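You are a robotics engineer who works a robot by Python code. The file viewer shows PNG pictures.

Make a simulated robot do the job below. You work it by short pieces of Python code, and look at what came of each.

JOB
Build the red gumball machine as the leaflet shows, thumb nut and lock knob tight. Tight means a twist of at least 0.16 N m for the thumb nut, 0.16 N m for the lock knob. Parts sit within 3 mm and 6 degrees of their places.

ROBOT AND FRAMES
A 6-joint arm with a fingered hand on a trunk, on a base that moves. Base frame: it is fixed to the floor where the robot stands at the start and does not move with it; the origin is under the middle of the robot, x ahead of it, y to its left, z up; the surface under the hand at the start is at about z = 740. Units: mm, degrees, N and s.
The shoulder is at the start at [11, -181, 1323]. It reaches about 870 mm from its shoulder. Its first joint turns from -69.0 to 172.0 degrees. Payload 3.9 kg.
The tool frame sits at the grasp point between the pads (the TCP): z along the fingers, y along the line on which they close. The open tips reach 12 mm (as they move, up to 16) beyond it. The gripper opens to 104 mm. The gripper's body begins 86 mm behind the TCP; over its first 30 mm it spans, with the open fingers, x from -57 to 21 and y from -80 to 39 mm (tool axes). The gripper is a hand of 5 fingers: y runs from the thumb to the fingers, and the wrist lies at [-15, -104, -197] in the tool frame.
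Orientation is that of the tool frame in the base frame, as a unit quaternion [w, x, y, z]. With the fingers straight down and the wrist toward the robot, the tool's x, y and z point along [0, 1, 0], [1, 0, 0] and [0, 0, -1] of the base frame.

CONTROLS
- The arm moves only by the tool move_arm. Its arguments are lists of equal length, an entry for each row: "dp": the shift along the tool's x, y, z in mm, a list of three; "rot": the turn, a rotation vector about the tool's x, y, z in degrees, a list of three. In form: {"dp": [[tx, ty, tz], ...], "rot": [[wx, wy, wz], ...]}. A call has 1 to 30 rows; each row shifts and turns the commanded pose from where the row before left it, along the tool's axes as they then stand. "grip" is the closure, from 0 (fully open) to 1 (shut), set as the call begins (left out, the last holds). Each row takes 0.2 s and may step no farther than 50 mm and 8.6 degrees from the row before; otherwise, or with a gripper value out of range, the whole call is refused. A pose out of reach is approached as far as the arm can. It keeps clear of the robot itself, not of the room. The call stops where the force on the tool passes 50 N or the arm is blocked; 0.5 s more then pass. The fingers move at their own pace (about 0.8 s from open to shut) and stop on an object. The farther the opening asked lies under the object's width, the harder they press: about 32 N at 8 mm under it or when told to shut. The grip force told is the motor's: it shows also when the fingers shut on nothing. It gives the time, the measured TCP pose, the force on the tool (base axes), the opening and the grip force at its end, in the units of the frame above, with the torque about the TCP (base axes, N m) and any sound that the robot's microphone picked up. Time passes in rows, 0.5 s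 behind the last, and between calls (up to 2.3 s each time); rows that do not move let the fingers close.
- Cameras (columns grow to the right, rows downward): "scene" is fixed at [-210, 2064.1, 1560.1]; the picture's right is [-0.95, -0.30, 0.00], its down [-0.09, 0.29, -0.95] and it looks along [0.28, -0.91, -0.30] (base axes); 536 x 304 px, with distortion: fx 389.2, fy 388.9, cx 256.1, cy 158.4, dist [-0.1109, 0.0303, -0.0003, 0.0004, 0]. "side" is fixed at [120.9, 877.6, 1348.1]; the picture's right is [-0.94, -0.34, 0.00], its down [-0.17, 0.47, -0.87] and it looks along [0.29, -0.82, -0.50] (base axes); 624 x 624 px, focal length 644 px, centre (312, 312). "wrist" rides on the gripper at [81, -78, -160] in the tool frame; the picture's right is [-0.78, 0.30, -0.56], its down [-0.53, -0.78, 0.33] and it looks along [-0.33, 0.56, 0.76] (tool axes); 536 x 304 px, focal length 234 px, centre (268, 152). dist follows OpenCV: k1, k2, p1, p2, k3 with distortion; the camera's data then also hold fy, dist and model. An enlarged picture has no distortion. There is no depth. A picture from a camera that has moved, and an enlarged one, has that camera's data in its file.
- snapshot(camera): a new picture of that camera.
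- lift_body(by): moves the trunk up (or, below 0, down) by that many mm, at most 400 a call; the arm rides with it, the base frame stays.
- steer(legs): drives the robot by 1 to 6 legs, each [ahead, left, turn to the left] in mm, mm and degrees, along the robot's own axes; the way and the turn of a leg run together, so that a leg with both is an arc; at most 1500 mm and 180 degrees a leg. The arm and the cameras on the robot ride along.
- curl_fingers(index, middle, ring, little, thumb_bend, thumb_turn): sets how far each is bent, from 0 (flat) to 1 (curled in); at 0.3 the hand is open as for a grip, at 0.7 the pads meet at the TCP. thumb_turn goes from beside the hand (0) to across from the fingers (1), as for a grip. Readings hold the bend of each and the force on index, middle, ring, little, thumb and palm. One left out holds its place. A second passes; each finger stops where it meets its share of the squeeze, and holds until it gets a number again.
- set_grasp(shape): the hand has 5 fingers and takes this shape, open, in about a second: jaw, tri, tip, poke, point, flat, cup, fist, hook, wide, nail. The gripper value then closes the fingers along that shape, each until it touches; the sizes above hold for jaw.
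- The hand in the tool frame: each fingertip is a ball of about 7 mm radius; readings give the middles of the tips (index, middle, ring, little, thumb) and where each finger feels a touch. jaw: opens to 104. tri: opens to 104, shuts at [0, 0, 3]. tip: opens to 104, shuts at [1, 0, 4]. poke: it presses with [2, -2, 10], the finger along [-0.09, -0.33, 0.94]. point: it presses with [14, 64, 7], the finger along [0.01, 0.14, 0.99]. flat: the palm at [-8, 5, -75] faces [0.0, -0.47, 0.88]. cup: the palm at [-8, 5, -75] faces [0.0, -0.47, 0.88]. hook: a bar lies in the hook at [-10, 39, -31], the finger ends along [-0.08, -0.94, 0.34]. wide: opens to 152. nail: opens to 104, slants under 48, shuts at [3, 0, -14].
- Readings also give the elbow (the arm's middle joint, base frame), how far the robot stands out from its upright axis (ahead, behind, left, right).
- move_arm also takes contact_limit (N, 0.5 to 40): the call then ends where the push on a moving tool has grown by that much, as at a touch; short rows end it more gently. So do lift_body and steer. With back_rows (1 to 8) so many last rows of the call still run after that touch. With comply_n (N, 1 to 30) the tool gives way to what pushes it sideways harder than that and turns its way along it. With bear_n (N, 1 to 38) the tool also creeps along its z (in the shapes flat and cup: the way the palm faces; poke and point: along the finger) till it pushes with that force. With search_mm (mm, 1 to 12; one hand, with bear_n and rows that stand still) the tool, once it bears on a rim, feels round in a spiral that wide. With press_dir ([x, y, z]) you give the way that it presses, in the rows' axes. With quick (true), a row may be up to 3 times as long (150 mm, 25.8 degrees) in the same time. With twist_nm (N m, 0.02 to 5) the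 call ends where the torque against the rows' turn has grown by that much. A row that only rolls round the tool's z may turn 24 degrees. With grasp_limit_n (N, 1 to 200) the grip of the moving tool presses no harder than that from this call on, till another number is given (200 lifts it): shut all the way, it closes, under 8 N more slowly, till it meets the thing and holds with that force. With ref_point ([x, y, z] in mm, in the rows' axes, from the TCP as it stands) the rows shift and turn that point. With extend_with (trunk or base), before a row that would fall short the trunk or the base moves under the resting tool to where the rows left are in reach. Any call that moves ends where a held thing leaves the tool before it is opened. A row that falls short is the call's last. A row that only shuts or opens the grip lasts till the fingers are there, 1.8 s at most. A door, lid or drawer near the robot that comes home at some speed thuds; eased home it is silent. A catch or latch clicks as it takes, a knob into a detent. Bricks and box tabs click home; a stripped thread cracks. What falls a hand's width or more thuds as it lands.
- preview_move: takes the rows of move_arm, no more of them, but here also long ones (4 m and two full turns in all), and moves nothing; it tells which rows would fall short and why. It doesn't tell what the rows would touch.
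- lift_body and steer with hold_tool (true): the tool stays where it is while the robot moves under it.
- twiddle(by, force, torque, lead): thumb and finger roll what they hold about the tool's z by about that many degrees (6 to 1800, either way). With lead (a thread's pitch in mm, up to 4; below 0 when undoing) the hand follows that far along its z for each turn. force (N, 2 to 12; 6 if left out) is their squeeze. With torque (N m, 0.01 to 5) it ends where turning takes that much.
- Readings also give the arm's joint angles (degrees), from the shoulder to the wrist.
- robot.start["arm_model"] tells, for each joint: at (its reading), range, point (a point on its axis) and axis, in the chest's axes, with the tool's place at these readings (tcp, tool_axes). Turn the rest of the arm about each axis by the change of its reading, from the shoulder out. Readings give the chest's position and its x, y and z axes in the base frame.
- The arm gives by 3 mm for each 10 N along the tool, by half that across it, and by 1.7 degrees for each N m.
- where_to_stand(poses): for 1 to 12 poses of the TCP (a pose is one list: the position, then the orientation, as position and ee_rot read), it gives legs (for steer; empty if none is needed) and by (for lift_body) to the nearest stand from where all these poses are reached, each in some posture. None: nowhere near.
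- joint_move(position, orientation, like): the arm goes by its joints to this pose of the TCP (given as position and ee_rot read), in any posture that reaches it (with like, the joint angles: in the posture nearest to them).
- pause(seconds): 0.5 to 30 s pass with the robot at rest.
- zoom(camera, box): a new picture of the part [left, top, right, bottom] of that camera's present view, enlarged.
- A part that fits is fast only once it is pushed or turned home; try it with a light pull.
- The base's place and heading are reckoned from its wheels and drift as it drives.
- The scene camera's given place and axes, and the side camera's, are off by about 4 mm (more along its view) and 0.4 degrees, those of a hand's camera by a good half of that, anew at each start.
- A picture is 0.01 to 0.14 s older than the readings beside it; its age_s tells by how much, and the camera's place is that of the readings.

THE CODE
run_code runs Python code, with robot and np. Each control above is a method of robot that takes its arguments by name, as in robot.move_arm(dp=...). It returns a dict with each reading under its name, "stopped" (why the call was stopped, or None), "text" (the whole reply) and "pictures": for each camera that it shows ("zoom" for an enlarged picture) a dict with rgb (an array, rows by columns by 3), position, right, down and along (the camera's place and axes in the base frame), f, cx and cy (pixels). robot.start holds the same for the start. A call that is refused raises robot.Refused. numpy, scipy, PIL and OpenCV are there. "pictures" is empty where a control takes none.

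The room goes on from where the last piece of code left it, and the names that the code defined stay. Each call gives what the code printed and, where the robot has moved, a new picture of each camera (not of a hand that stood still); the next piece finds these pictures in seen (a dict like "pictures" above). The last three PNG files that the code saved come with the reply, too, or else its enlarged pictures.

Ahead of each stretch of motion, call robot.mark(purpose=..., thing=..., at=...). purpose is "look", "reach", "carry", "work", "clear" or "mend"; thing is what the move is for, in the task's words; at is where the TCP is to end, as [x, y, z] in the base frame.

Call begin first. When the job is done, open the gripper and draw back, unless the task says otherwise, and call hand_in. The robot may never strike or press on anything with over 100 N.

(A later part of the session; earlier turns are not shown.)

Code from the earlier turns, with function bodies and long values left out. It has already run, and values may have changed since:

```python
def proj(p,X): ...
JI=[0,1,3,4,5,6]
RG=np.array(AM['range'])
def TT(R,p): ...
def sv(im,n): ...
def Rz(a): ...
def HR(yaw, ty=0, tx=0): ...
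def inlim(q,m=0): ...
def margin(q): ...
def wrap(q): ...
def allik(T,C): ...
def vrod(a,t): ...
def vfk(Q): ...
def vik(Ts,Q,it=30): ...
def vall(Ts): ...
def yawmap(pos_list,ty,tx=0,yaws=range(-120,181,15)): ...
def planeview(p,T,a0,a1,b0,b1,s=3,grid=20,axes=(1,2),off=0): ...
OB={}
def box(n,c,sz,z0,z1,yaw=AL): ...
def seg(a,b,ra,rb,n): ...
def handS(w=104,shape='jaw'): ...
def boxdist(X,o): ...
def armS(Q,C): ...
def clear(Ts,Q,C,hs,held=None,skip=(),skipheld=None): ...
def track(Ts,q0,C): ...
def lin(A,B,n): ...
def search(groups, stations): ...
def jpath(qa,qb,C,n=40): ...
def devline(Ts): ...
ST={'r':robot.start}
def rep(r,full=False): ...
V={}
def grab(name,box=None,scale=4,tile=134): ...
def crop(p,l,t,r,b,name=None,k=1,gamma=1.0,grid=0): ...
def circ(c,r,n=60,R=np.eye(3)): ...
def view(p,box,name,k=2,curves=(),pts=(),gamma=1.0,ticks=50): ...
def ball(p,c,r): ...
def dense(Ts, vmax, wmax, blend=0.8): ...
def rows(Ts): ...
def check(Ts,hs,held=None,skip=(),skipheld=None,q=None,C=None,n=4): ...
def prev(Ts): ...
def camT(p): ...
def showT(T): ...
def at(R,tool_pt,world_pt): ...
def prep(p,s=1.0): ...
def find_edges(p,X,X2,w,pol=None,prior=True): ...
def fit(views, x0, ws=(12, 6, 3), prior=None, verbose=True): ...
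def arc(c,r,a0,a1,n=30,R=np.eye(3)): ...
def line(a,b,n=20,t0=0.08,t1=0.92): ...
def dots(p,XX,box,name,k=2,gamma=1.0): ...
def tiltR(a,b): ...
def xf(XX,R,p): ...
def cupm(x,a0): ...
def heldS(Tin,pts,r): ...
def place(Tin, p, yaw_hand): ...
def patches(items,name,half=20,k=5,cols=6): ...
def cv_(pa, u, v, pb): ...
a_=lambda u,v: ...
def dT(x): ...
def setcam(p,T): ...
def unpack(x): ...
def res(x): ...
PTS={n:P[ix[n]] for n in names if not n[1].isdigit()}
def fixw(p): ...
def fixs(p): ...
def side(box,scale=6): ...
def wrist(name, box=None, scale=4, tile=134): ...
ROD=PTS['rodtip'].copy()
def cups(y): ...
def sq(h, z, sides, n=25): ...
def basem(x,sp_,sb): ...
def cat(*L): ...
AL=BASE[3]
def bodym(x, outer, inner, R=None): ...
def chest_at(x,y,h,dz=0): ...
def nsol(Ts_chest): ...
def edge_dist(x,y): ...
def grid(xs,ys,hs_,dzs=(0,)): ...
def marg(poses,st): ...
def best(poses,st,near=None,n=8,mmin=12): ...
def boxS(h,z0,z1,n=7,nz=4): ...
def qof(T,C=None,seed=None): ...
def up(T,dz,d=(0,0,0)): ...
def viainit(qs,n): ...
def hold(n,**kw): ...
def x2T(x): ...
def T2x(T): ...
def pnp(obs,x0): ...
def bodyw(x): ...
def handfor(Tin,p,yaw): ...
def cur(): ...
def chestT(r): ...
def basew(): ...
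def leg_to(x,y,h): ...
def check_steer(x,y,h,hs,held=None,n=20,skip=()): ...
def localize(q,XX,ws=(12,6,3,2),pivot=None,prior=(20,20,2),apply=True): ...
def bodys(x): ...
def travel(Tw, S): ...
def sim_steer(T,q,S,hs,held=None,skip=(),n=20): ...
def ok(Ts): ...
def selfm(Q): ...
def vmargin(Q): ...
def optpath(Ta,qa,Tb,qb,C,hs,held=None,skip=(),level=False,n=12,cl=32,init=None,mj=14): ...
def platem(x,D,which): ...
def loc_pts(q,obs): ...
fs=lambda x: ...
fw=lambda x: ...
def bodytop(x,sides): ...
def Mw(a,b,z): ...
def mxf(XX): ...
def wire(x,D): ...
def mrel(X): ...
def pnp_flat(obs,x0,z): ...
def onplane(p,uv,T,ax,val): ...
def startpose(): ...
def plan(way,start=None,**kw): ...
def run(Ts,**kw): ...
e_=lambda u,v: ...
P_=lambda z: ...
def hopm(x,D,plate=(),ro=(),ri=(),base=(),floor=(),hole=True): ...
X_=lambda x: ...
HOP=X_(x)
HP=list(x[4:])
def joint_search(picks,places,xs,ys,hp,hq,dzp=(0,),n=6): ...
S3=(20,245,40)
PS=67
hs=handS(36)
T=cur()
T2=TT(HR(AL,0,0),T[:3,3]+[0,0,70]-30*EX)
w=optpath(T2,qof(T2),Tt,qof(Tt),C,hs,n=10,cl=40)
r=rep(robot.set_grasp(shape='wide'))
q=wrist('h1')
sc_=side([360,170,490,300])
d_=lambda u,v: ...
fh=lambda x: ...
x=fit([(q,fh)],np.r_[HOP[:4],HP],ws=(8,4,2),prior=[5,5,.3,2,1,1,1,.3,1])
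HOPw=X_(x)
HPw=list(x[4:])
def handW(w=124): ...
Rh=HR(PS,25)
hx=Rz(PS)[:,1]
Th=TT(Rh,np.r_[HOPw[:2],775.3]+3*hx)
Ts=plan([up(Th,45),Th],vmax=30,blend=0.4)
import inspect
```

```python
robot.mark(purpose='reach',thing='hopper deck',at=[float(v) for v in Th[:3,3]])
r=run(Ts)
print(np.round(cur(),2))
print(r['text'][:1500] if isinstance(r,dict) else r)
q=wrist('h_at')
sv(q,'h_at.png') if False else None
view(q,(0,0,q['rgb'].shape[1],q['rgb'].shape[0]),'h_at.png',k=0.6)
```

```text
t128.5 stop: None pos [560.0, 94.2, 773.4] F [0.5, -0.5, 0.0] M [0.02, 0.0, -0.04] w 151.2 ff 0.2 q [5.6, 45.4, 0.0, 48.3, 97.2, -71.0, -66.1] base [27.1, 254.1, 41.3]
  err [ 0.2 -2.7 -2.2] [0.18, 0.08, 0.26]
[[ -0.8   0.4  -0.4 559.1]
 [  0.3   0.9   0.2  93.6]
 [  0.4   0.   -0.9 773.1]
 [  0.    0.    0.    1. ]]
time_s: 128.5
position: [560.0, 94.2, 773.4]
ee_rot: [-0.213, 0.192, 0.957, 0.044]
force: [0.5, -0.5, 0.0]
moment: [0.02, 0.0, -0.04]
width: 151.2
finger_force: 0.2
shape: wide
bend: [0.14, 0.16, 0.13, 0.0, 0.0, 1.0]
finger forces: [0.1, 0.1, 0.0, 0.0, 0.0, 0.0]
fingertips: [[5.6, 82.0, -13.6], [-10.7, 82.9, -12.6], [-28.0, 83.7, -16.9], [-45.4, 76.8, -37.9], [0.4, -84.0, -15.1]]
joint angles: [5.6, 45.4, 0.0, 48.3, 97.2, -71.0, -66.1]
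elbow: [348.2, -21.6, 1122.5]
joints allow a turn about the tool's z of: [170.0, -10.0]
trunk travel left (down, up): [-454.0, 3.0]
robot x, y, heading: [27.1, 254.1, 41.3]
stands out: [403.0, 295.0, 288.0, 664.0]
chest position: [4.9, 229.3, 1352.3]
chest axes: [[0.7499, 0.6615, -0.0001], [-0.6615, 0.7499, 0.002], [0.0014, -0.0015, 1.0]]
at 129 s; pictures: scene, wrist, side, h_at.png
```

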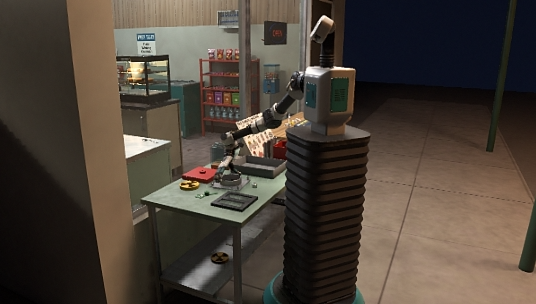

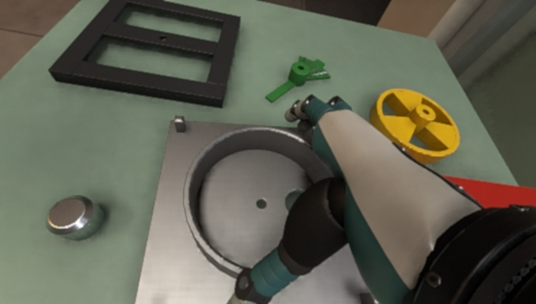

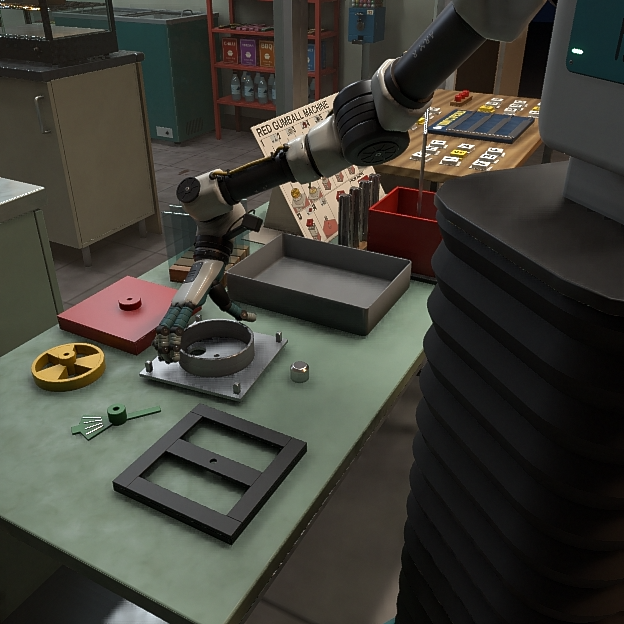

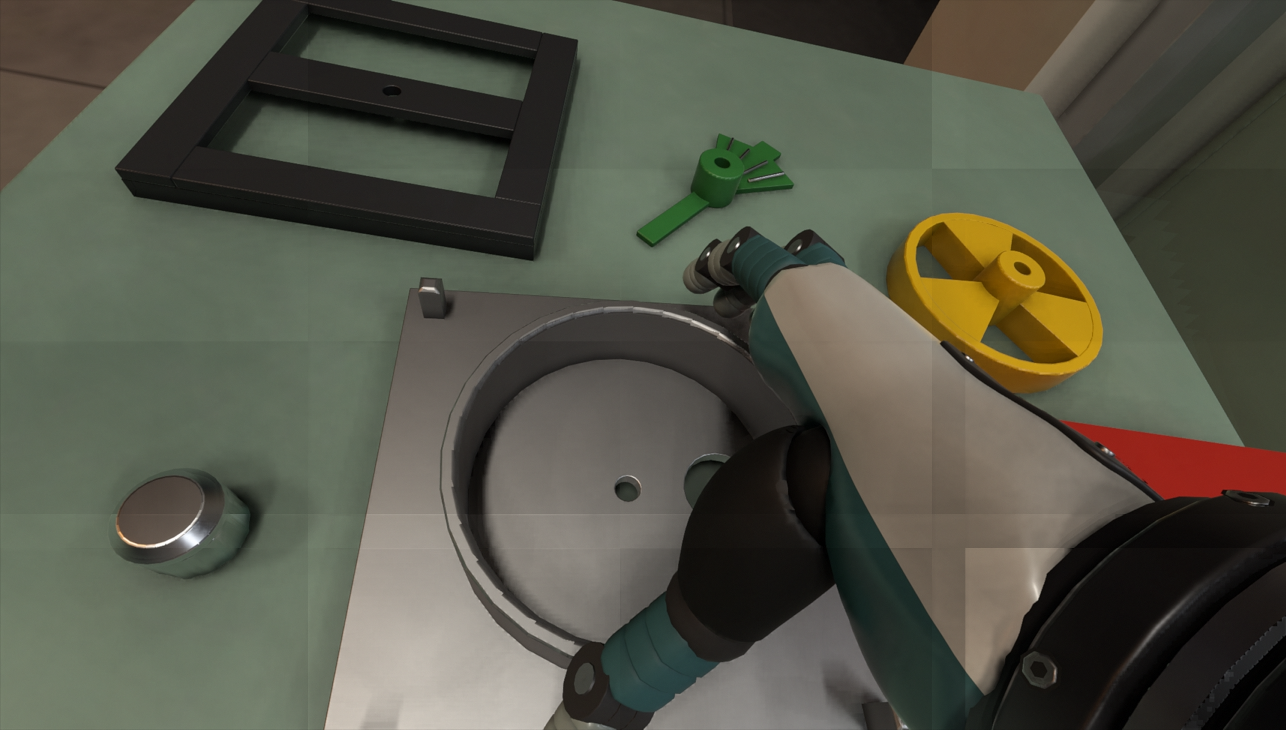

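```python
robot.mark(purpose='reach',thing='hopper deck',at=[float(v) for v in cur()[:3,3]])
r=hold(4,grip=1,grasp_limit_n=200)
print(r['text'][:1200])
q=wrist('h_g')
view(q,(0,0,q['rgb'].shape[1],q['rgb'].shape[0]),'h_g.png',k=0.6)
s=side((130,290,300,410))
view(s,(0,0,s['rgb'].shape[1],s['rgb'].shape[0]),'h_gs.png',k=1)
```

```text
t130.5 stop: None pos [559.6, 93.8, 773.8] F [0.3, -1.7, 0.6] M [0.03, -0.01, 0.06] w 124.6 ff 32.0 q [5.3, 45.5, 0.0, 48.6, 97.4, -70.9, -66.0] base [27.1, 254.1, 41.3]
time_s: 130.5
position: [559.6, 93.8, 773.8]
ee_rot: [-0.213, 0.192, 0.957, 0.044]
force: [0.3, -1.7, 0.6]
mean force: [0.44, 0.13, 0.34]
moment: [0.03, -0.01, 0.06]
width: 124.6
finger_force: 32.0
shape: wide
bend: [0.24, 0.25, 0.26, 0.27, 0.09, 0.98]
finger forces: [11.5, 5.8, 0.6, 1.0, 19.7, 0.0]
fingertips: [[5.6, 70.8, -5.3], [-10.6, 68.6, -1.7], [-28.3, 65.2, -2.8], [-43.0, 59.0, -20.7], [0.2, -64.6, -2.0]]
touch: [[5.7, 65.7, -13.4], [-10.5, 63.9, -2.3], [-25.8, 60.9, -1.8], [-40.3, 38.7, -42.9], [1.4, -59.0, -10.6]]
joint angles: [5.3, 45.5, 0.0, 48.6, 97.4, -70.9, -66.0]
elbow: [350.4, -17.4, 1122.7]
joints allow a turn about the tool's z of: [170.0, -10.0]
trunk travel left (down, up): [-454.0, 3.0]
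robot x, y, heading: [27.1, 254.1, 41.3]
stands out: [388.0, 295.0, 288.0, 664.0]
chest position: [5.0, 229.2, 1352.3]
chest axes: [[0.7501, 0.6614, -0.0001], [-0.6614, 0.7501, 0.0021], [0.0014, -0.0015, 1.0]]
at 130 s; pictures: scene, wrist, side, h_g.png, h_gs.png
```

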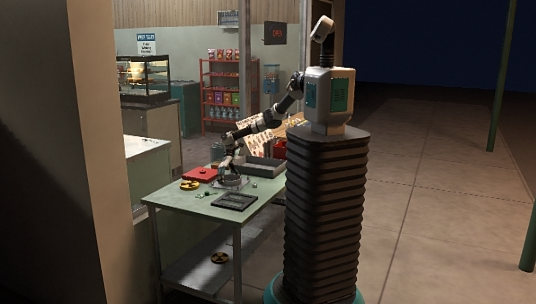

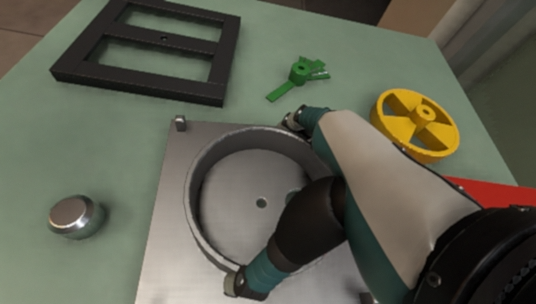

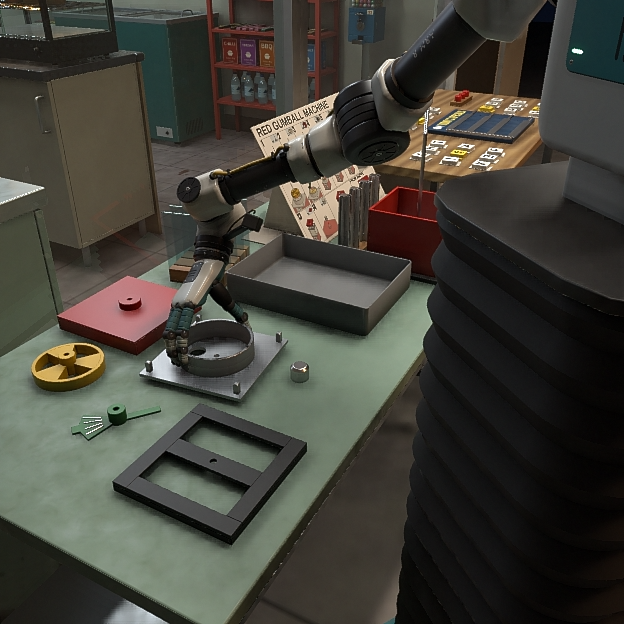

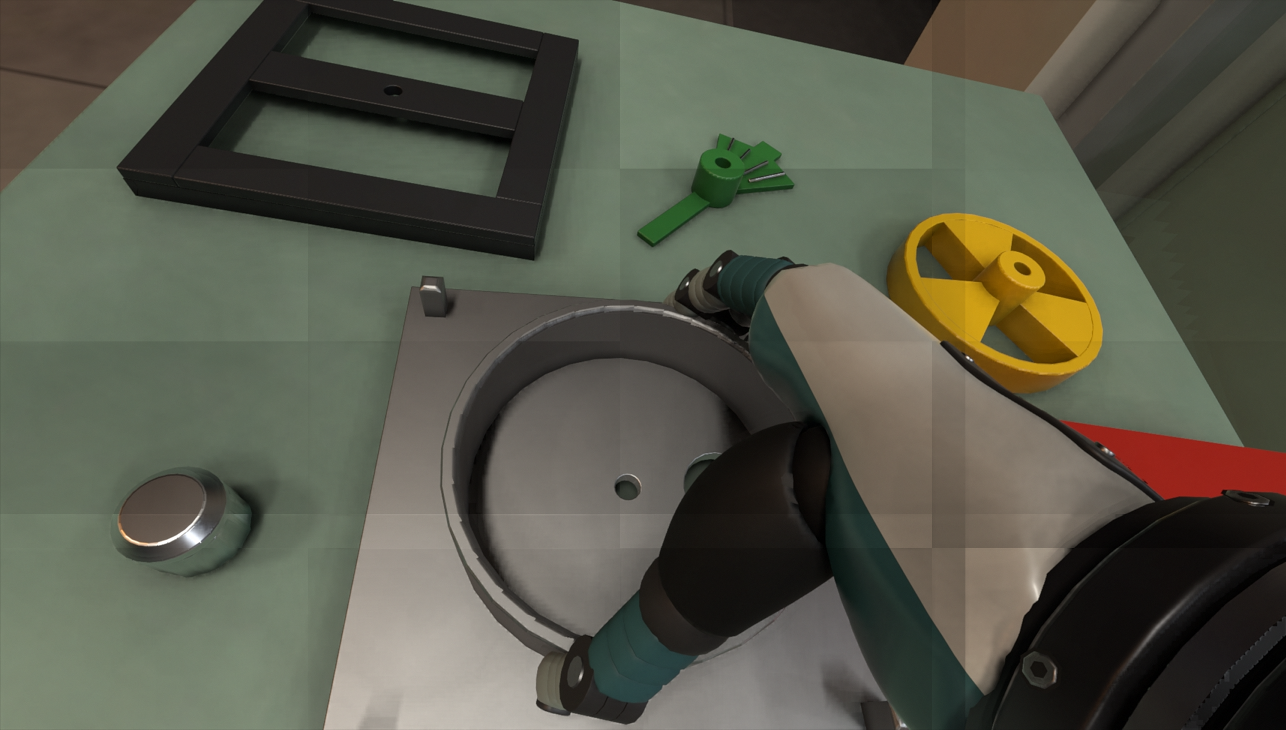

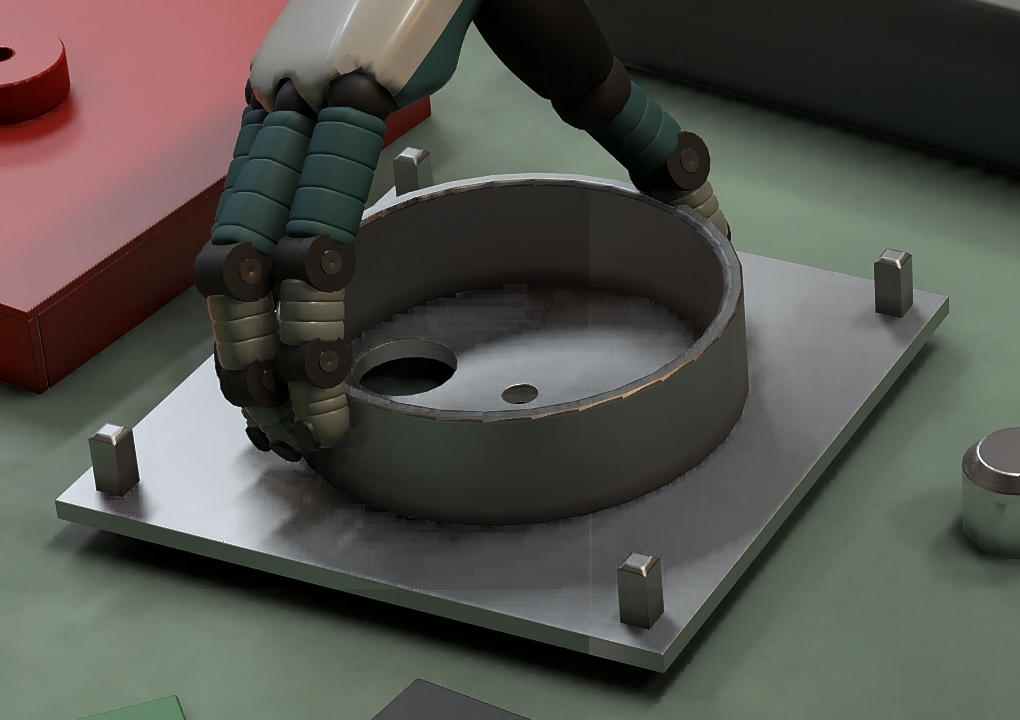

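```python
Tg=cur(); 
Tin0=np.linalg.inv(Tg)@x2T(np.r_[HOPw[:4],0,0]) if len(HOPw)==4 else None
print(HOPw, Tin0)
robot.mark(purpose='carry',thing='hopper deck',at=[float(v) for v in up(Tg,60)[:3,3]])
Tc=ST['end'] if isinstance(ST['end'],np.ndarray) else Tg
Ts=[up(Tc,d) for d in (3,9,18,30,45,60)]
r=run(Ts)
print(r['text'][:900])
q=wrist('h_l')
view(q,(0,0,q['rgb'].shape[1],q['rgb'].shape[0]),'h_l.png',k=0.6)
s=side((125,255,295,385)); V['h_ls']=s
view(s,(0,0,s['rgb'].shape[1],s['rgb'].shape[0]),'h_ls.png',k=1)
```

```text
[561.7  95.1 755.6  -1.5   0.    0. ] None
t132.2 stop: None pos [561.7, 95.7, 832.9] F [0.9, 0.3, -6.0] M [-0.02, 0.0, 0.02] w 120.3 ff 31.7 q [-7.7, 55.4, 0.0, 68.7, 106.6, -65.0, -54.3] base [27.1, 254.1, 41.3]
  err [ 0.4  1.1 -0.9] [-0.1, 0.09, -0.1]
time_s: 132.2
position: [561.7, 95.7, 832.9]
ee_rot: [-0.213, 0.193, 0.957, 0.044]
force: [0.9, 0.3, -6.0]
moment: [-0.02, 0.0, 0.02]
width: 120.3
finger_force: 31.7
shape: wide
bend: [0.23, 0.24, 0.26, 0.25, 0.38, 0.98]
finger forces: [20.5, 11.6, 6.0, 0.0, 39.2, 0.0]
fingertips: [[7.0, 71.1, -5.1], [-12.2, 70.2, -1.6], [-28.3, 65.2, -2.8], [-42.5, 60.8, -21.4], [0.7, -61.5, 0.1]]
touch: [[6.4, 66.1, -12.3], [-10.6, 65.7, -0.8], [-26.4, 61.0, -2.2], -, [0.9, -57.2, -11.0]]
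joint angles: [-7.7, 55.4, 0.0, 68.7, 106.6, -65.0, -54.3]
elbow: [336.4, -78.8, 1161.0]
joints allow a turn about the tool's z of: [150.0, -30.0]
trunk travel left (down, up): [-454.0, 3.0]
robot x, y, heading: [27.1, 254.1, 41.3]
stands out: [388.0, 295.0, 288.0, 664.0]
chest position: [5.5, 229.2, 1352.3]
chest axes: [[0.7499, 0.6615, -0.0003], [-0.6615, 0.7499, 0.0024], [0.0018, -0.0016, 1.0]]
at 132 s; pictures: scene, wrist, side, h_l.png, h_ls.png
```

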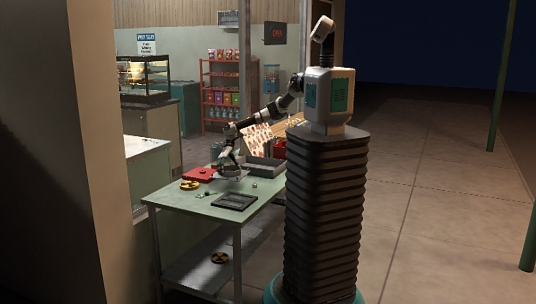

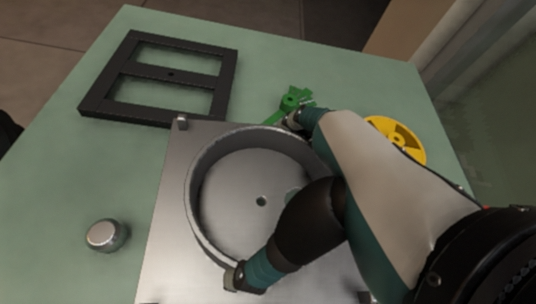

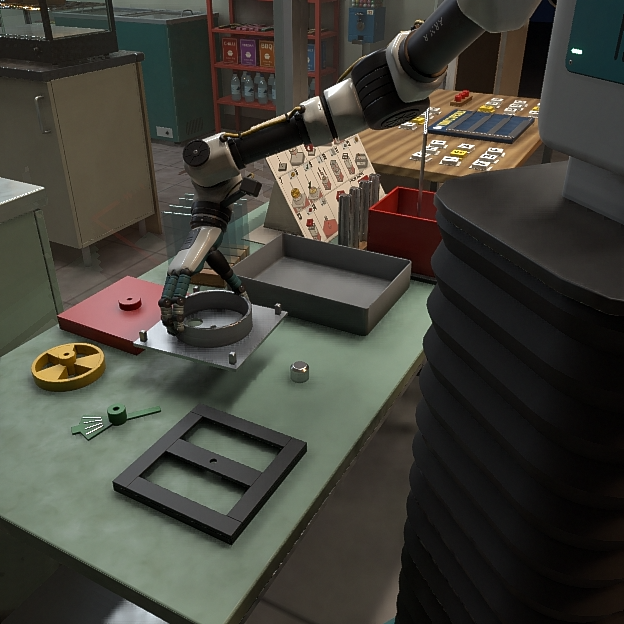

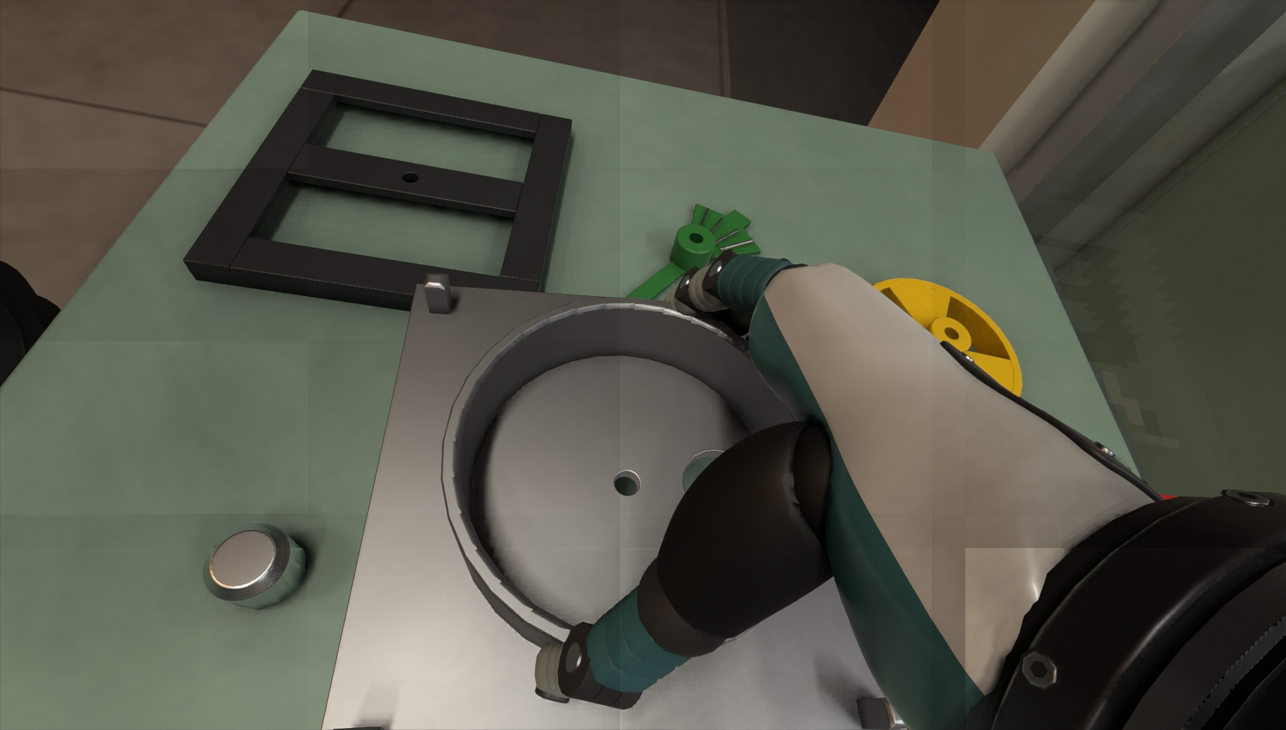

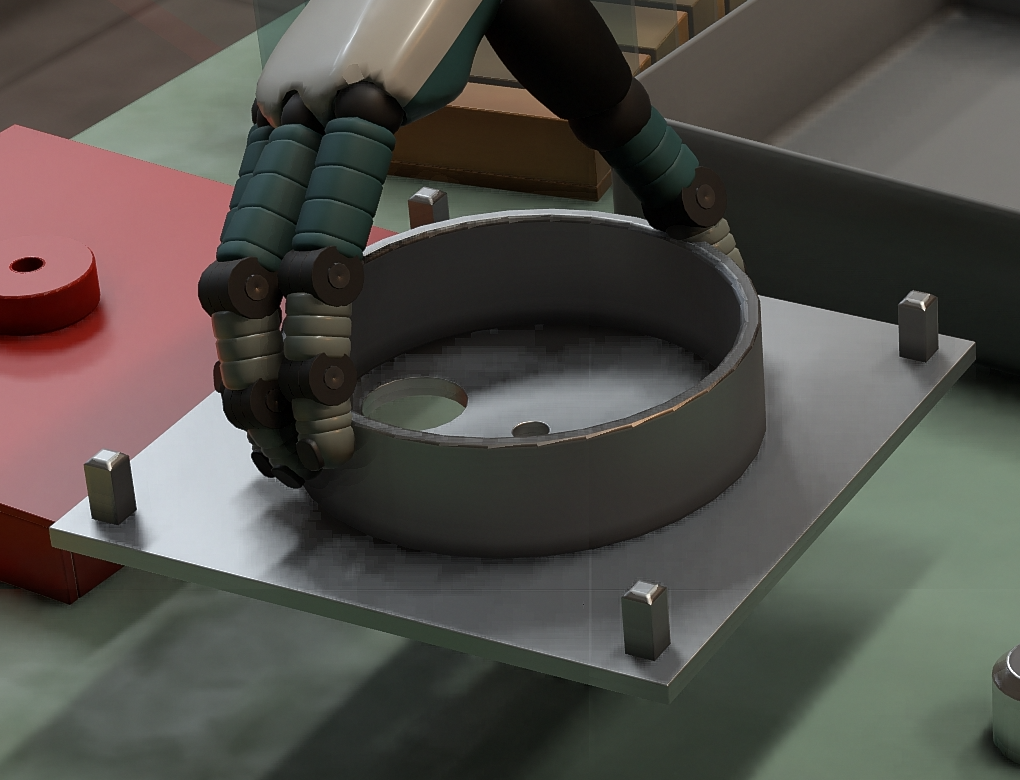

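```python
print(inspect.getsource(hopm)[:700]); print(HPw)
q=V['h_l']; s=V['h_ls']
Tin0=np.linalg.inv(Tg)@x2T(HOPw)
x0=T2x(cur()@Tin0); print(x0)
fw=lambda x: hopm(x,HPw,plate=[('F',(-40,85)),('L',(-70,-10))],ro=[(130,215)],ri=[],base=[(205,235)],floor=[(60,150)])
fs=lambda x: hopm(x,HPw,plate=[('F',(-85,85)),('L',(-85,85))],ro=[(-85,-10)],ri=[],base=[(70,180)],floor=[],hole=False)
x=fit([(q,fw)],x0,ws=(12,6,3),prior=[5,5,3,3,3,3])
x=fit([(s,fs)],x0,ws=(12,6,3),prior=[5,5,3,3,3,3])
x=fit([(q,fw),(s,fs)],x0,ws=(12,6,3),prior=[5,5,3,3,3,3])
view(q,(450,400,1400,1216),'a.png',k=1,pts=fw(x)[0]);view(s,(0,0,1020,780),'b.png',k=1,pts=fs(x)[0])
```

```text
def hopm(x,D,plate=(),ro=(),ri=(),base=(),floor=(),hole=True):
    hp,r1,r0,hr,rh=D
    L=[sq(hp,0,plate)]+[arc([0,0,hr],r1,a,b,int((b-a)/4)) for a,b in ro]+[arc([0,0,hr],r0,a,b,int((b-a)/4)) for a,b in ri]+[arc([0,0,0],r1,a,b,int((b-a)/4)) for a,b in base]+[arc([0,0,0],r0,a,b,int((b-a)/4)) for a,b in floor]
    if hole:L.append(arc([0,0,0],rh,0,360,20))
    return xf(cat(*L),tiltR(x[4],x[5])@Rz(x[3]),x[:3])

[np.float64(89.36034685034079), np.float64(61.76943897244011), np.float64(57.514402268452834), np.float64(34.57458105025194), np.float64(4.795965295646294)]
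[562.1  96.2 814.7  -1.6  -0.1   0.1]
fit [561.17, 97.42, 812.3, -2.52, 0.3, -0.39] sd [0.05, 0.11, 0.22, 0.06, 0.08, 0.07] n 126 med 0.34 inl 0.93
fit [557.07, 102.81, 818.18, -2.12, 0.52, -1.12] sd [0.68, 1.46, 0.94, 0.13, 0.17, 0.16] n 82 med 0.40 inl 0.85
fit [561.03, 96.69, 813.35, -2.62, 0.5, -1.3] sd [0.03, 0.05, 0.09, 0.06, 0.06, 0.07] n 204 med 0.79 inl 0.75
at 132 s; pictures: a.png, b.png
```

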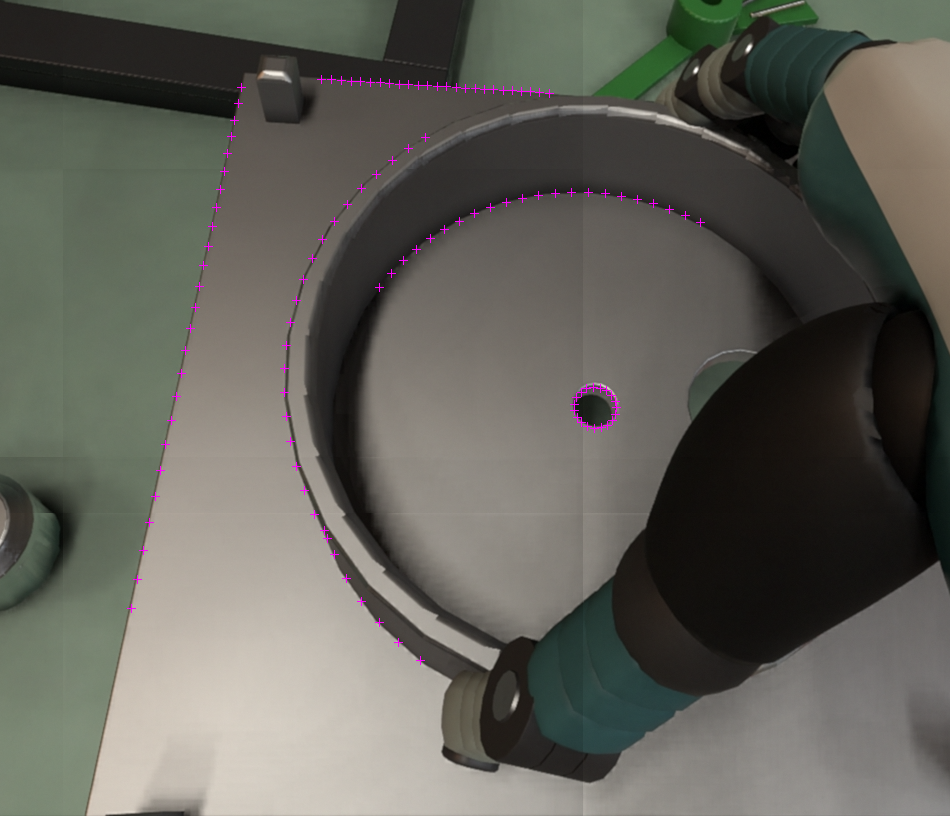

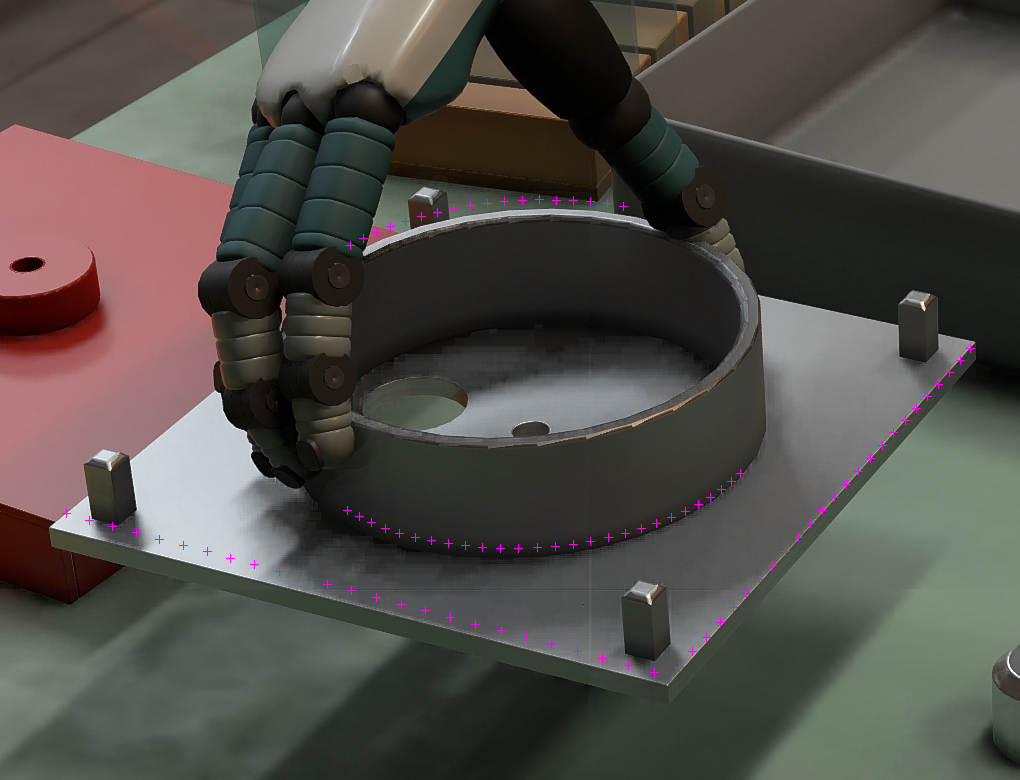

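```python
xh=fit([(q,fw)],x0,ws=(12,6,3),prior=[5,5,3,3,3,3]); xh[4:]=[0.4,-0.6]
Tin=np.linalg.inv(cur())@x2T(xh); print(Tin.round(3).tolist())
for k in ('hopper','ring'): OB.pop(k,None)
hp=np.vstack([boxS(84,-8,12,7,2),[[0,0,-8],[40,40,-8],[-40,40,-8],[40,-40,-8],[-40,-40,-8]]])
HELD=heldS(Tin,hp,7); HS=handW(124)
YH=AL+180
Ttop=handfor(Tin,[ROD[0],ROD[1],1083.7+13+22],YH); Tseat=handfor(Tin,[ROD[0],ROD[1],879],YH)
print(Ttop.round(2),Tseat[:3,3])
```

```text
fit [561.17, 97.42, 812.3, -2.52, 0.3, -0.39] sd [0.05, 0.11, 0.22, 0.06, 0.08, 0.07] n 126 med 0.34 inl 0.93
[[-0.845, 0.317, 0.432, -9.313], [0.347, 0.938, -0.01, 3.616], [-0.408, 0.141, -0.902, 18.074], [0.0, 0.0, 0.0, 1.0]]
[[   0.8   -0.5    0.4  338.2]
 [  -0.4   -0.9   -0.2 -393.7]
 [   0.4   -0.    -0.9 1139.1]
 [   0.     0.     0.     1. ]] [ 338.2 -393.7  899.4]
at 132 s; pictures: none, as the robot has not moved
```

```python
Tpre=handfor(Tin,Mw(0,125,1083.7+13+22),YH)
poses=[Tpre,Ttop,handfor(Tin,[ROD[0],ROD[1],1000],YH),Tseat]
b=basew();print(b)
st=grid([10,20,27,40],[200,225,250],range(-60,-10,5))
m=best(poses,st,near=np.array([b[0],b[1],b[2],0]),mmin=20)
m=best(poses,st)
for h in range(-55,-15,5): print(h,[round(float(marg([P],[(b[0],b[1],h,0)])[0])) for P in poses],qof(Tseat,chest_at(b[0],b[1],h))[JI].round())
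```

```text
[ 25.3 253.   41.3]
[((20, 250, -15, 0), 0), ((10, 250, -15, 0), 1), ((20, 250, -20, 0), 5), ((10, 250, -20, 0), 6), ((20, 250, -25, 0), 9), ((20, 225, -15, 0), -1), ((10, 225, -15, 0), 0), ((10, 250, -25, 0), 10)]
[((20, 250, -30, 0), 14), ((10, 250, -30, 0), 13), ((10, 250, -25, 0), 10), ((10, 225, -25, 0), 10), ((20, 250, -25, 0), 9), ((20, 225, -25, 0), 9), ((10, 250, -20, 0), 6), ((10, 200, -25, 0), 6)]
qof margin -99.0 [ 57.3 -13.3   0.    3.6 -57.3 -41.  118.9]
-55 [-40, 1, 2, -99] [ 57. -13.   4. -57. -41. 119.]
qof margin -2.352518123520639 [ 50.7  -9.8   0.   17.6 -51.5 -46.2 112.3]
-50 [-31, 9, 11, -2] [ 51. -10.  18. -52. -46. 112.]
-45 [-20, 15, 15, 12] [ 44.  -6.  32. -45. -52. 106.]
-40 [-9, 20, 20, 21] [ 39.  -2.  41. -40. -56. 104.]
-35 [2, 23, 26, 26] [ 35.   3.  49. -36. -59. 103.]
-30 [13, 19, 32, 31] [ 30.   8.  56. -31. -63. 103.]
-25 [9, 15, 30, 36] [ 25.  13.  62. -27. -66. 105.]
-20 [4, 12, 27, 42] [ 20.  19.  68. -22. -69. 108.]
at 132 s; pictures: none, as the robot has not moved
```

```python
print(RG[JI])
for h in (-35,-32,-30):
  C=chest_at(b[0],b[1],h)
  for ab in [(0,0),(0,110),(30,110),(60,110),(-110,0),(-110,60),(-100,-40)]:
    P=handfor(Tin,Mw(*ab,1083.7+13+18),YH);qq=qof(P,C)
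    print(h,ab,qq[JI].round(),round(float(vmargin(qq[None])[0])),round(float(selfm(qq[None])[0])),round(float(marg([P],[(b[0],b[1],h,0)])[0])))
```

```text
[[ -66.  170.]
 [ -23.  147.]
 [   2.  144.]
 [-164.  164.]
 [-115.  115.]
 [-172.  172.]]
-35 (0, 0) [ 46.   3.  76. -30. -92.  81.] 23 19 23
-35 (0, 110) [ 39. -12.  89. -45. -97.  78.] 8 3 8
-35 (30, 110) [ 42. -12.  82. -46. -95.  82.] 8 3 8
-35 (60, 110) [ 46. -13.  73. -46. -92.  86.] 9 3 9
-35 (-110, 0) [  32.   14.  101.  -19. -103.   78.] 12 27 12
-35 (-110, 60) [  29.    5.  109.  -30. -106.   74.] 9 17 9
-35 (-100, -40) [ 36.  18.  93. -16. -98.  79.] 17 31 17
-32 (0, 0) [ 44.   7.  79. -28. -94.  82.] 21 23 21
-32 (0, 110) [ 38.  -8.  92. -43. -99.  79.] 15 6 15
-32 (30, 110) [ 41.  -9.  85. -44. -97.  82.] 14 6 14
-32 (60, 110) [ 45. -10.  77. -44. -94.  86.] 13 6 13
-32 (-110, 0) [  29.   20.  105.  -15. -105.   82.] 10 32 10
-32 (-110, 60) [  27.   10.  112.  -26. -109.   77.] 6 21 6
-32 (-100, -40) [  33.   23.   96.  -12. -100.   82.] 15 36 15
-30 (0, 0) [ 43.  10.  82. -26. -95.  82.] 20 25 20
-30 (0, 110) [  37.   -5.   94.  -42. -101.   80.] 14 9 14
-30 (30, 110) [ 40.  -7.  87. -42. -99.  82.] 16 8 16
-30 (60, 110) [ 44.  -7.  79. -43. -96.  86.] 16 8 16
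-30 (-110, 0) [  27.   24.  107.  -12. -106.   85.] 9 36 9
-30 (-110, 60) [  25.   14.  114.  -23. -111.   80.] 4 25 4
-30 (-100, -40) [  30.   27.   98.   -8. -101.   85.] 14 39 14
at 132 s; pictures: none, as the robot has not moved
```

```python
S=(b[0],b[1],-30,0)
Tpre=handfor(Tin,Mw(15,115,1083.7+13+18),YH)
Ttr=travel(Tpre,S); C=chestT(ST['r']); qa=np.array(ST['r']['joint angles']); qb=qof(Ttr); print(Ttr[:3,3],qb[JI].round())
Ta=startpose()
way=optpath(Ta,qa,Ttr,qb,C,HS,HELD,level=True,n=12)
print(np.array([w[:3,3] for w in way]).round())
Ts=plan(way,vmax=40,wmax=7.5)
Q=check(Ts,HS,HELD); print(ok(Ts))
print(Q[::3][:,JI].round())
lg=sim_steer(Ttr,qb,S,HS,HELD)
```

```text
[ 641.6  407.5 1135.1] [  38.   -7.   91.  -43. -100.   81.]
[[ 580.  136.  853.]
 [ 598.  175.  874.]
 [ 614.  210.  897.]
 [ 627.  242.  921.]
 [ 637.  271.  947.]
 [ 643.  298.  975.]
 [ 647.  322. 1004.]
 [ 649.  344. 1035.]
 [ 648.  366. 1067.]
 [ 646.  387. 1101.]
 [ 642.  408. 1135.]]
rows 17 ikerr 0.0 margin 15 maxstep 16 min|q6| 46 qend [  38.   -7.   91.  -43. -100.   81.] [(44.6, 'p:lid', 0), (49.9, 'p:knob', 0), (50.5, 'p:frame', 1), (51.3, 'p:brush', 1)]
True
[[ -8.  56.  69. 107. -65. -54.]
 [ -9.  56.  85.  94. -49. -22.]
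 [ -5.  48.  99.  56. -48.  25.]
 [  4.  33. 107.  24. -66.  53.]
 [ 17.  14. 107.  -5. -85.  64.]
 [ 31.  -1.  98. -32. -96.  74.]]
steer [  0.    0.  -71.3] clear (29.9, 'p:rod', 1.0) edge 269
at 132 s; pictures: scene, wrist, side
```

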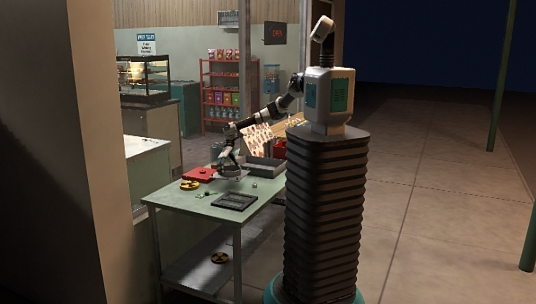

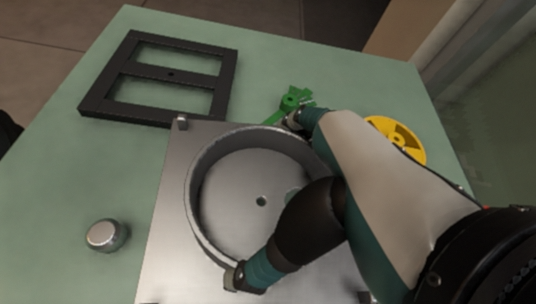

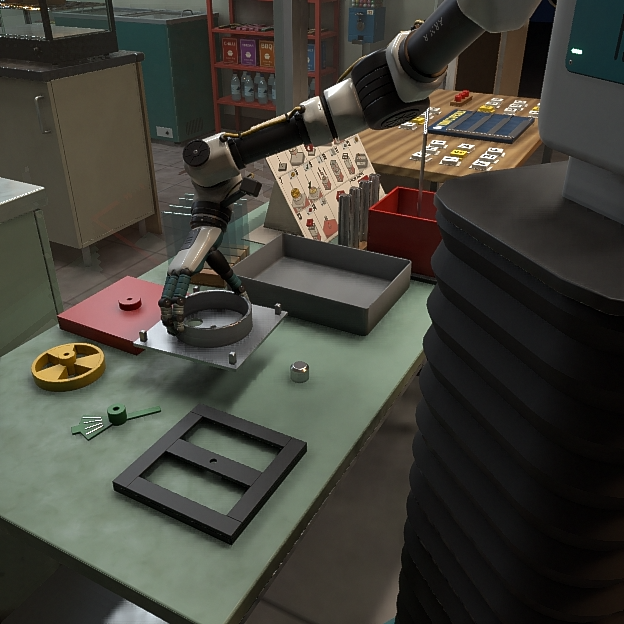

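```python
robot.mark(purpose='carry',thing='hopper deck',at=[float(v) for v in Tpre[:3,3]])
r=run(Ts)
print(r['finger forces'],r['fingertips'],r['touch'])
if not r['stopped'] and r['force'][2]<-4 and r['width']>115:
    lg=check_steer(S[0],S[1],S[2],HS,HELD)
    r=rep(robot.steer(legs=[[0,0,float(lg[2])]]))
    print(r['finger forces'],r['fingertips'],r['touch'])
    q=wrist('h_pre')
    view(q,(0,0,2144,1216),'a.png',k=0.6,pts=[ROD])
    s=side((330,40,470,280));V['h_pres']=s
    view(s,(0,0,s['rgb'].shape[1],s['rgb'].shape[0]),'b.png',k=0.7,pts=[ROD])
```

```text
t135.9 stop: None pos [644.4, 411.5, 1133.8] F [-0.4, -0.3, -4.5] M [0.02, 0.0, -0.02] w 120.4 ff 31.8 q [37.8, -6.9, 0.0, 91.0, -43.6, -99.9, 81.2] base [27.1, 254.1, 41.3]
  err [ 1.3  2.8 -1.6] [-0.18, -0.05, -0.13]
[19.9, 11.3, 8.1, 0.0, 39.1, 0.1] [[5.9, 71.0, -5.6], [-12.2, 70.2, -1.6], [-27.9, 64.7, -2.2], [-42.5, 60.8, -21.4], [0.3, -61.5, -1.3]] [[6.1, 65.6, -10.7], [-10.8, 66.0, -1.1], [-27.5, 60.9, -1.7], None, [0.2, -57.0, -10.8]]
steer [  0.    0.  -71.3] clear (28.6, 'p:rod', np.float64(1.0)) edge 269
t139.3 stop: None pos [387.3, -275.2, 1132.9] F [-0.3, -0.3, -5.3] M [0.02, 0.02, -0.01] w 120.4 ff 32.5 q [37.7, -6.9, 0.0, 91.0, -43.5, -99.7, 81.1] base [26.9, 252.8, -28.7]
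[20.6, 11.8, 7.5, 0.1, 38.7, 0.0] [[6.1, 70.2, -4.5], [-10.8, 69.9, -2.1], [-27.9, 64.7, -2.2], [-42.5, 60.8, -21.4], [0.3, -61.5, -1.3]] [[6.1, 65.9, -10.3], [-10.1, 65.9, -0.7], [-26.6, 60.5, -0.6], None, [0.0, -57.2, -11.3]]
at 139 s; pictures: scene, wrist, side, a.png, b.png
```

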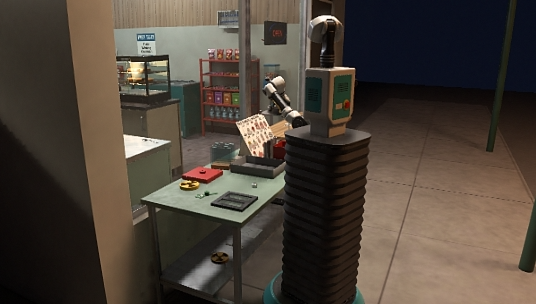

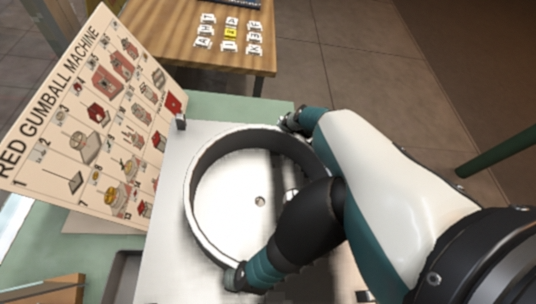

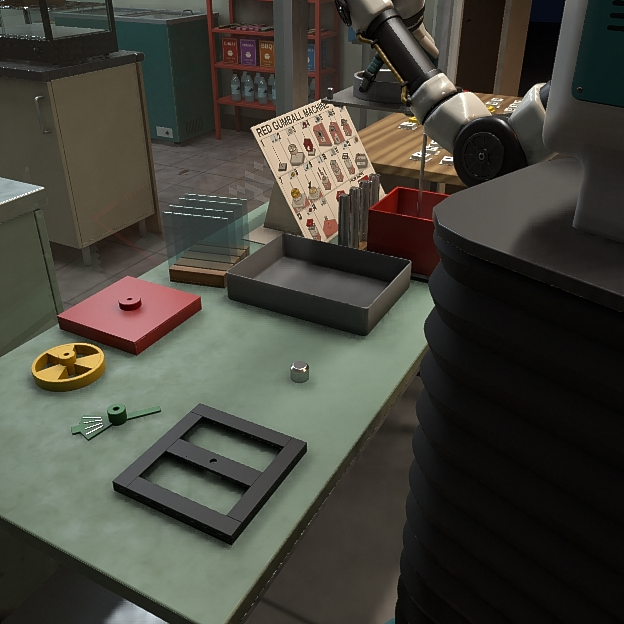

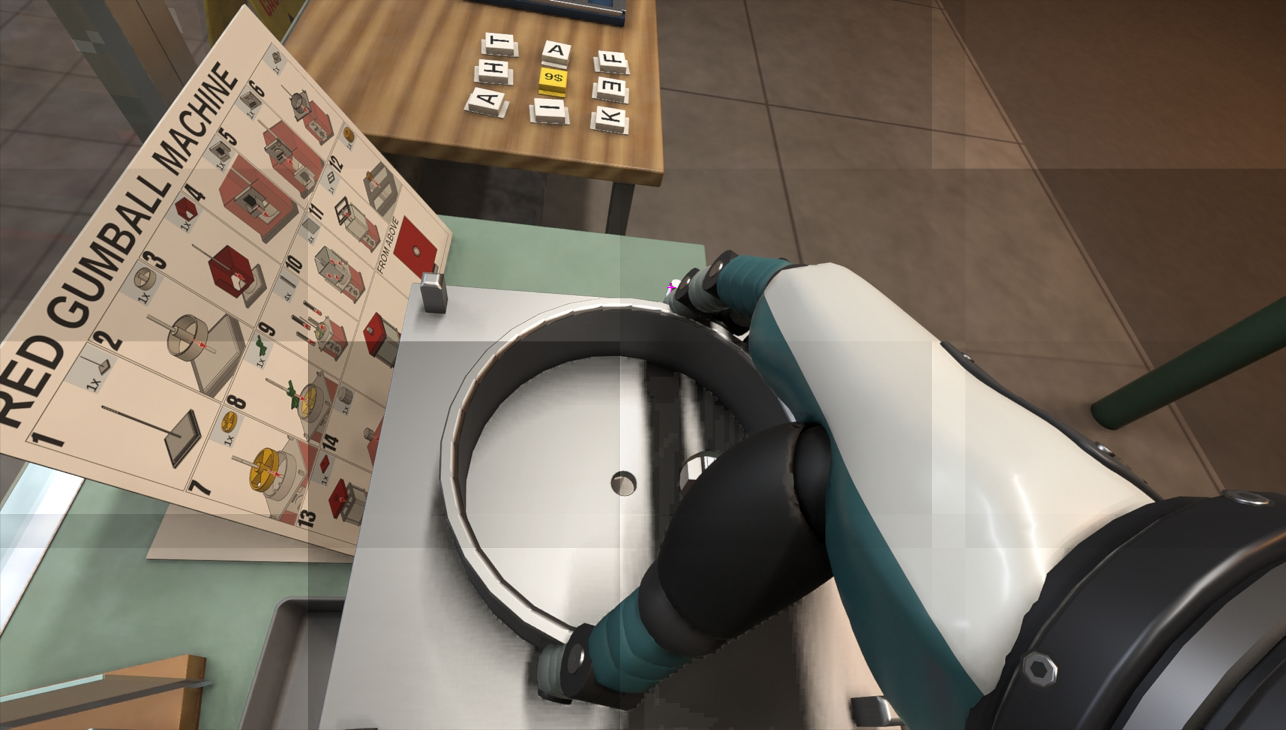

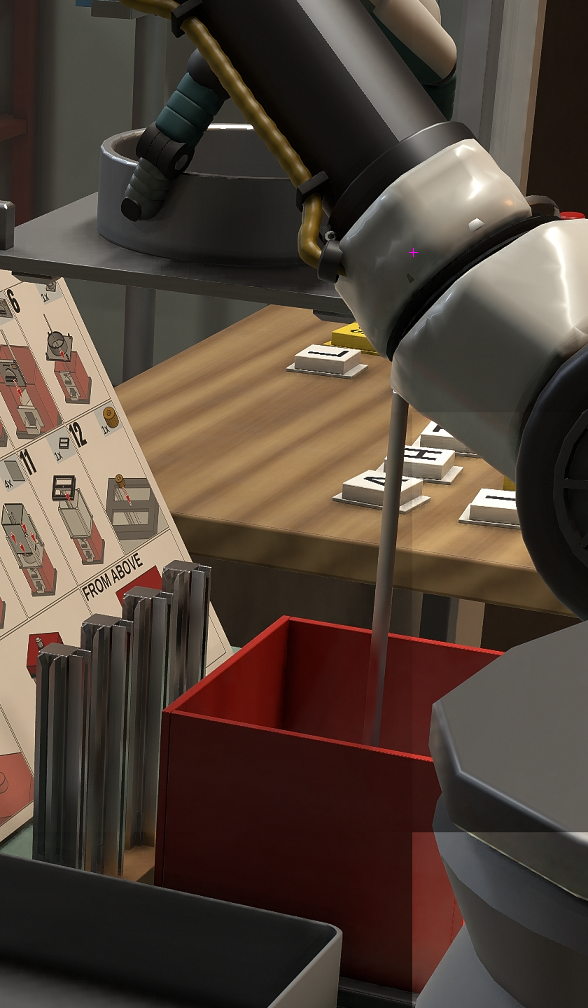

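```python
print(proj(q,ROD), cur()[:3,3])
LC=np.array([620,-500,900.])
for k,p in V.items():
    try:
        uv=proj(p,LC);d=(LC-p['position'])@p['along'];H,W=p['rgb'].shape[:2]
        print(k,np.round(p['position']),(W,H),np.round(uv),round(float(d)))
    except Exception as e: print(k,'err',e)
```

```text
[1119.6  479.7] [ 385.1 -276.3 1132.7]
w1 [ 344. -669. 1170.] (2144, 1216) [449. 328.] 341
w2 [ 351. -692. 1020.] (2144, 1216) [ 530. -180.] 246
w3 [ 352. -697.  963.] (2144, 1216) [ 423. -518.] 198
w4 [ 339. -721.  965.] (680, 696) [ -404. -1069.] 206
w5 [ 343. -718. 1078.] (2144, 1216) [510.   8.] 297
w6 [ 302. -525. 1319.] (2144, 1216) [1333.  715.] 504
w7 [ 267. -433. 1312.] (1120, 816) [1116.  402.] 485
w8 [ 266. -434. 1183.] (1120, 816) [1295.  291.] 380
w9 [ 264. -434.  987.] (2144, 1216) [2300.  302.] 222
b1 [ 172. -829. 1031.] (2144, 1216) [1612.  643.] 495
b2 [ 167. -830.  941.] (1600, 1216) [1804.  552.] 442
b3 [ 167. -830.  977.] (1600, 1216) [1725.  586.] 464
b4 [ 168. -828.  978.] (1600, 1216) [1725.  591.] 463
b5 [ 436. -328. 1308.] (1600, 1216) [517. 681.] 411
b6 [ 436. -231. 1306.] (2144, 1216) [ 64. 455.] 352
b7 [ 431. -201.  975.] (2144, 1216) [ 307. -583.] 199
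b8 [ 428. -199.  956.] (2144, 1216) [ 434. -620.] 202
b9 [ 428. -199.  955.] (2144, 1216) [ 434. -621.] 202
c1 [ 325.  247. 1079.] (2144, 1216) [1796.  470.] 646
c2 [328. 256. 942.] (1200, 896) [1681.   60.] 545
c3 [ 329.  257. 1001.] (1200, 896) [1556.  110.] 588
c4 [ 147. -265. 1109.] (2144, 1216) [1428.  278.] 504
c5 [ 186. -297. 1077.] (1200, 1056) [1039.   81.] 446
d1 [ 290.   86. 1043.] (2144, 1216) [2009.  904.] 474
d2 [293.  84. 946.] (1200, 896) [1923.  565.] 396
d3 [291.  89. 995.] (1200, 896) [1758.  580.] 436
d4 [291.  89. 995.] (1200, 896) [1759.  580.] 436
d5 [ 229. -284. 1094.] (1200, 1136) [1116.  -31.] 388
d6 [ 238. -278. 1093.] (1200, 1136) [1102.    1.] 390
h1 [ 535.   45. 1087.] (2144, 1216) [  337. -3946.] -116
h_at [524.  23. 953.] (2144, 1216) [  485. -1481.] -212
h_g [524.  22. 954.] (2144, 1216) [  484. -1485.] -211
h_l [ 524.   24. 1013.] (2144, 1216) [  363. -2312.] -162
h_ls [ 112.  874. 1346.] (1020, 780) [1099. -546.] 1493
h_pre [ 423. -209. 1314.] (2144, 1216) [425. 570.] 446
h_pres [ 112.  874. 1346.] (840, 1440) [-131.  744.] 1493
at 139 s; pictures: none, as the robot has not moved
```

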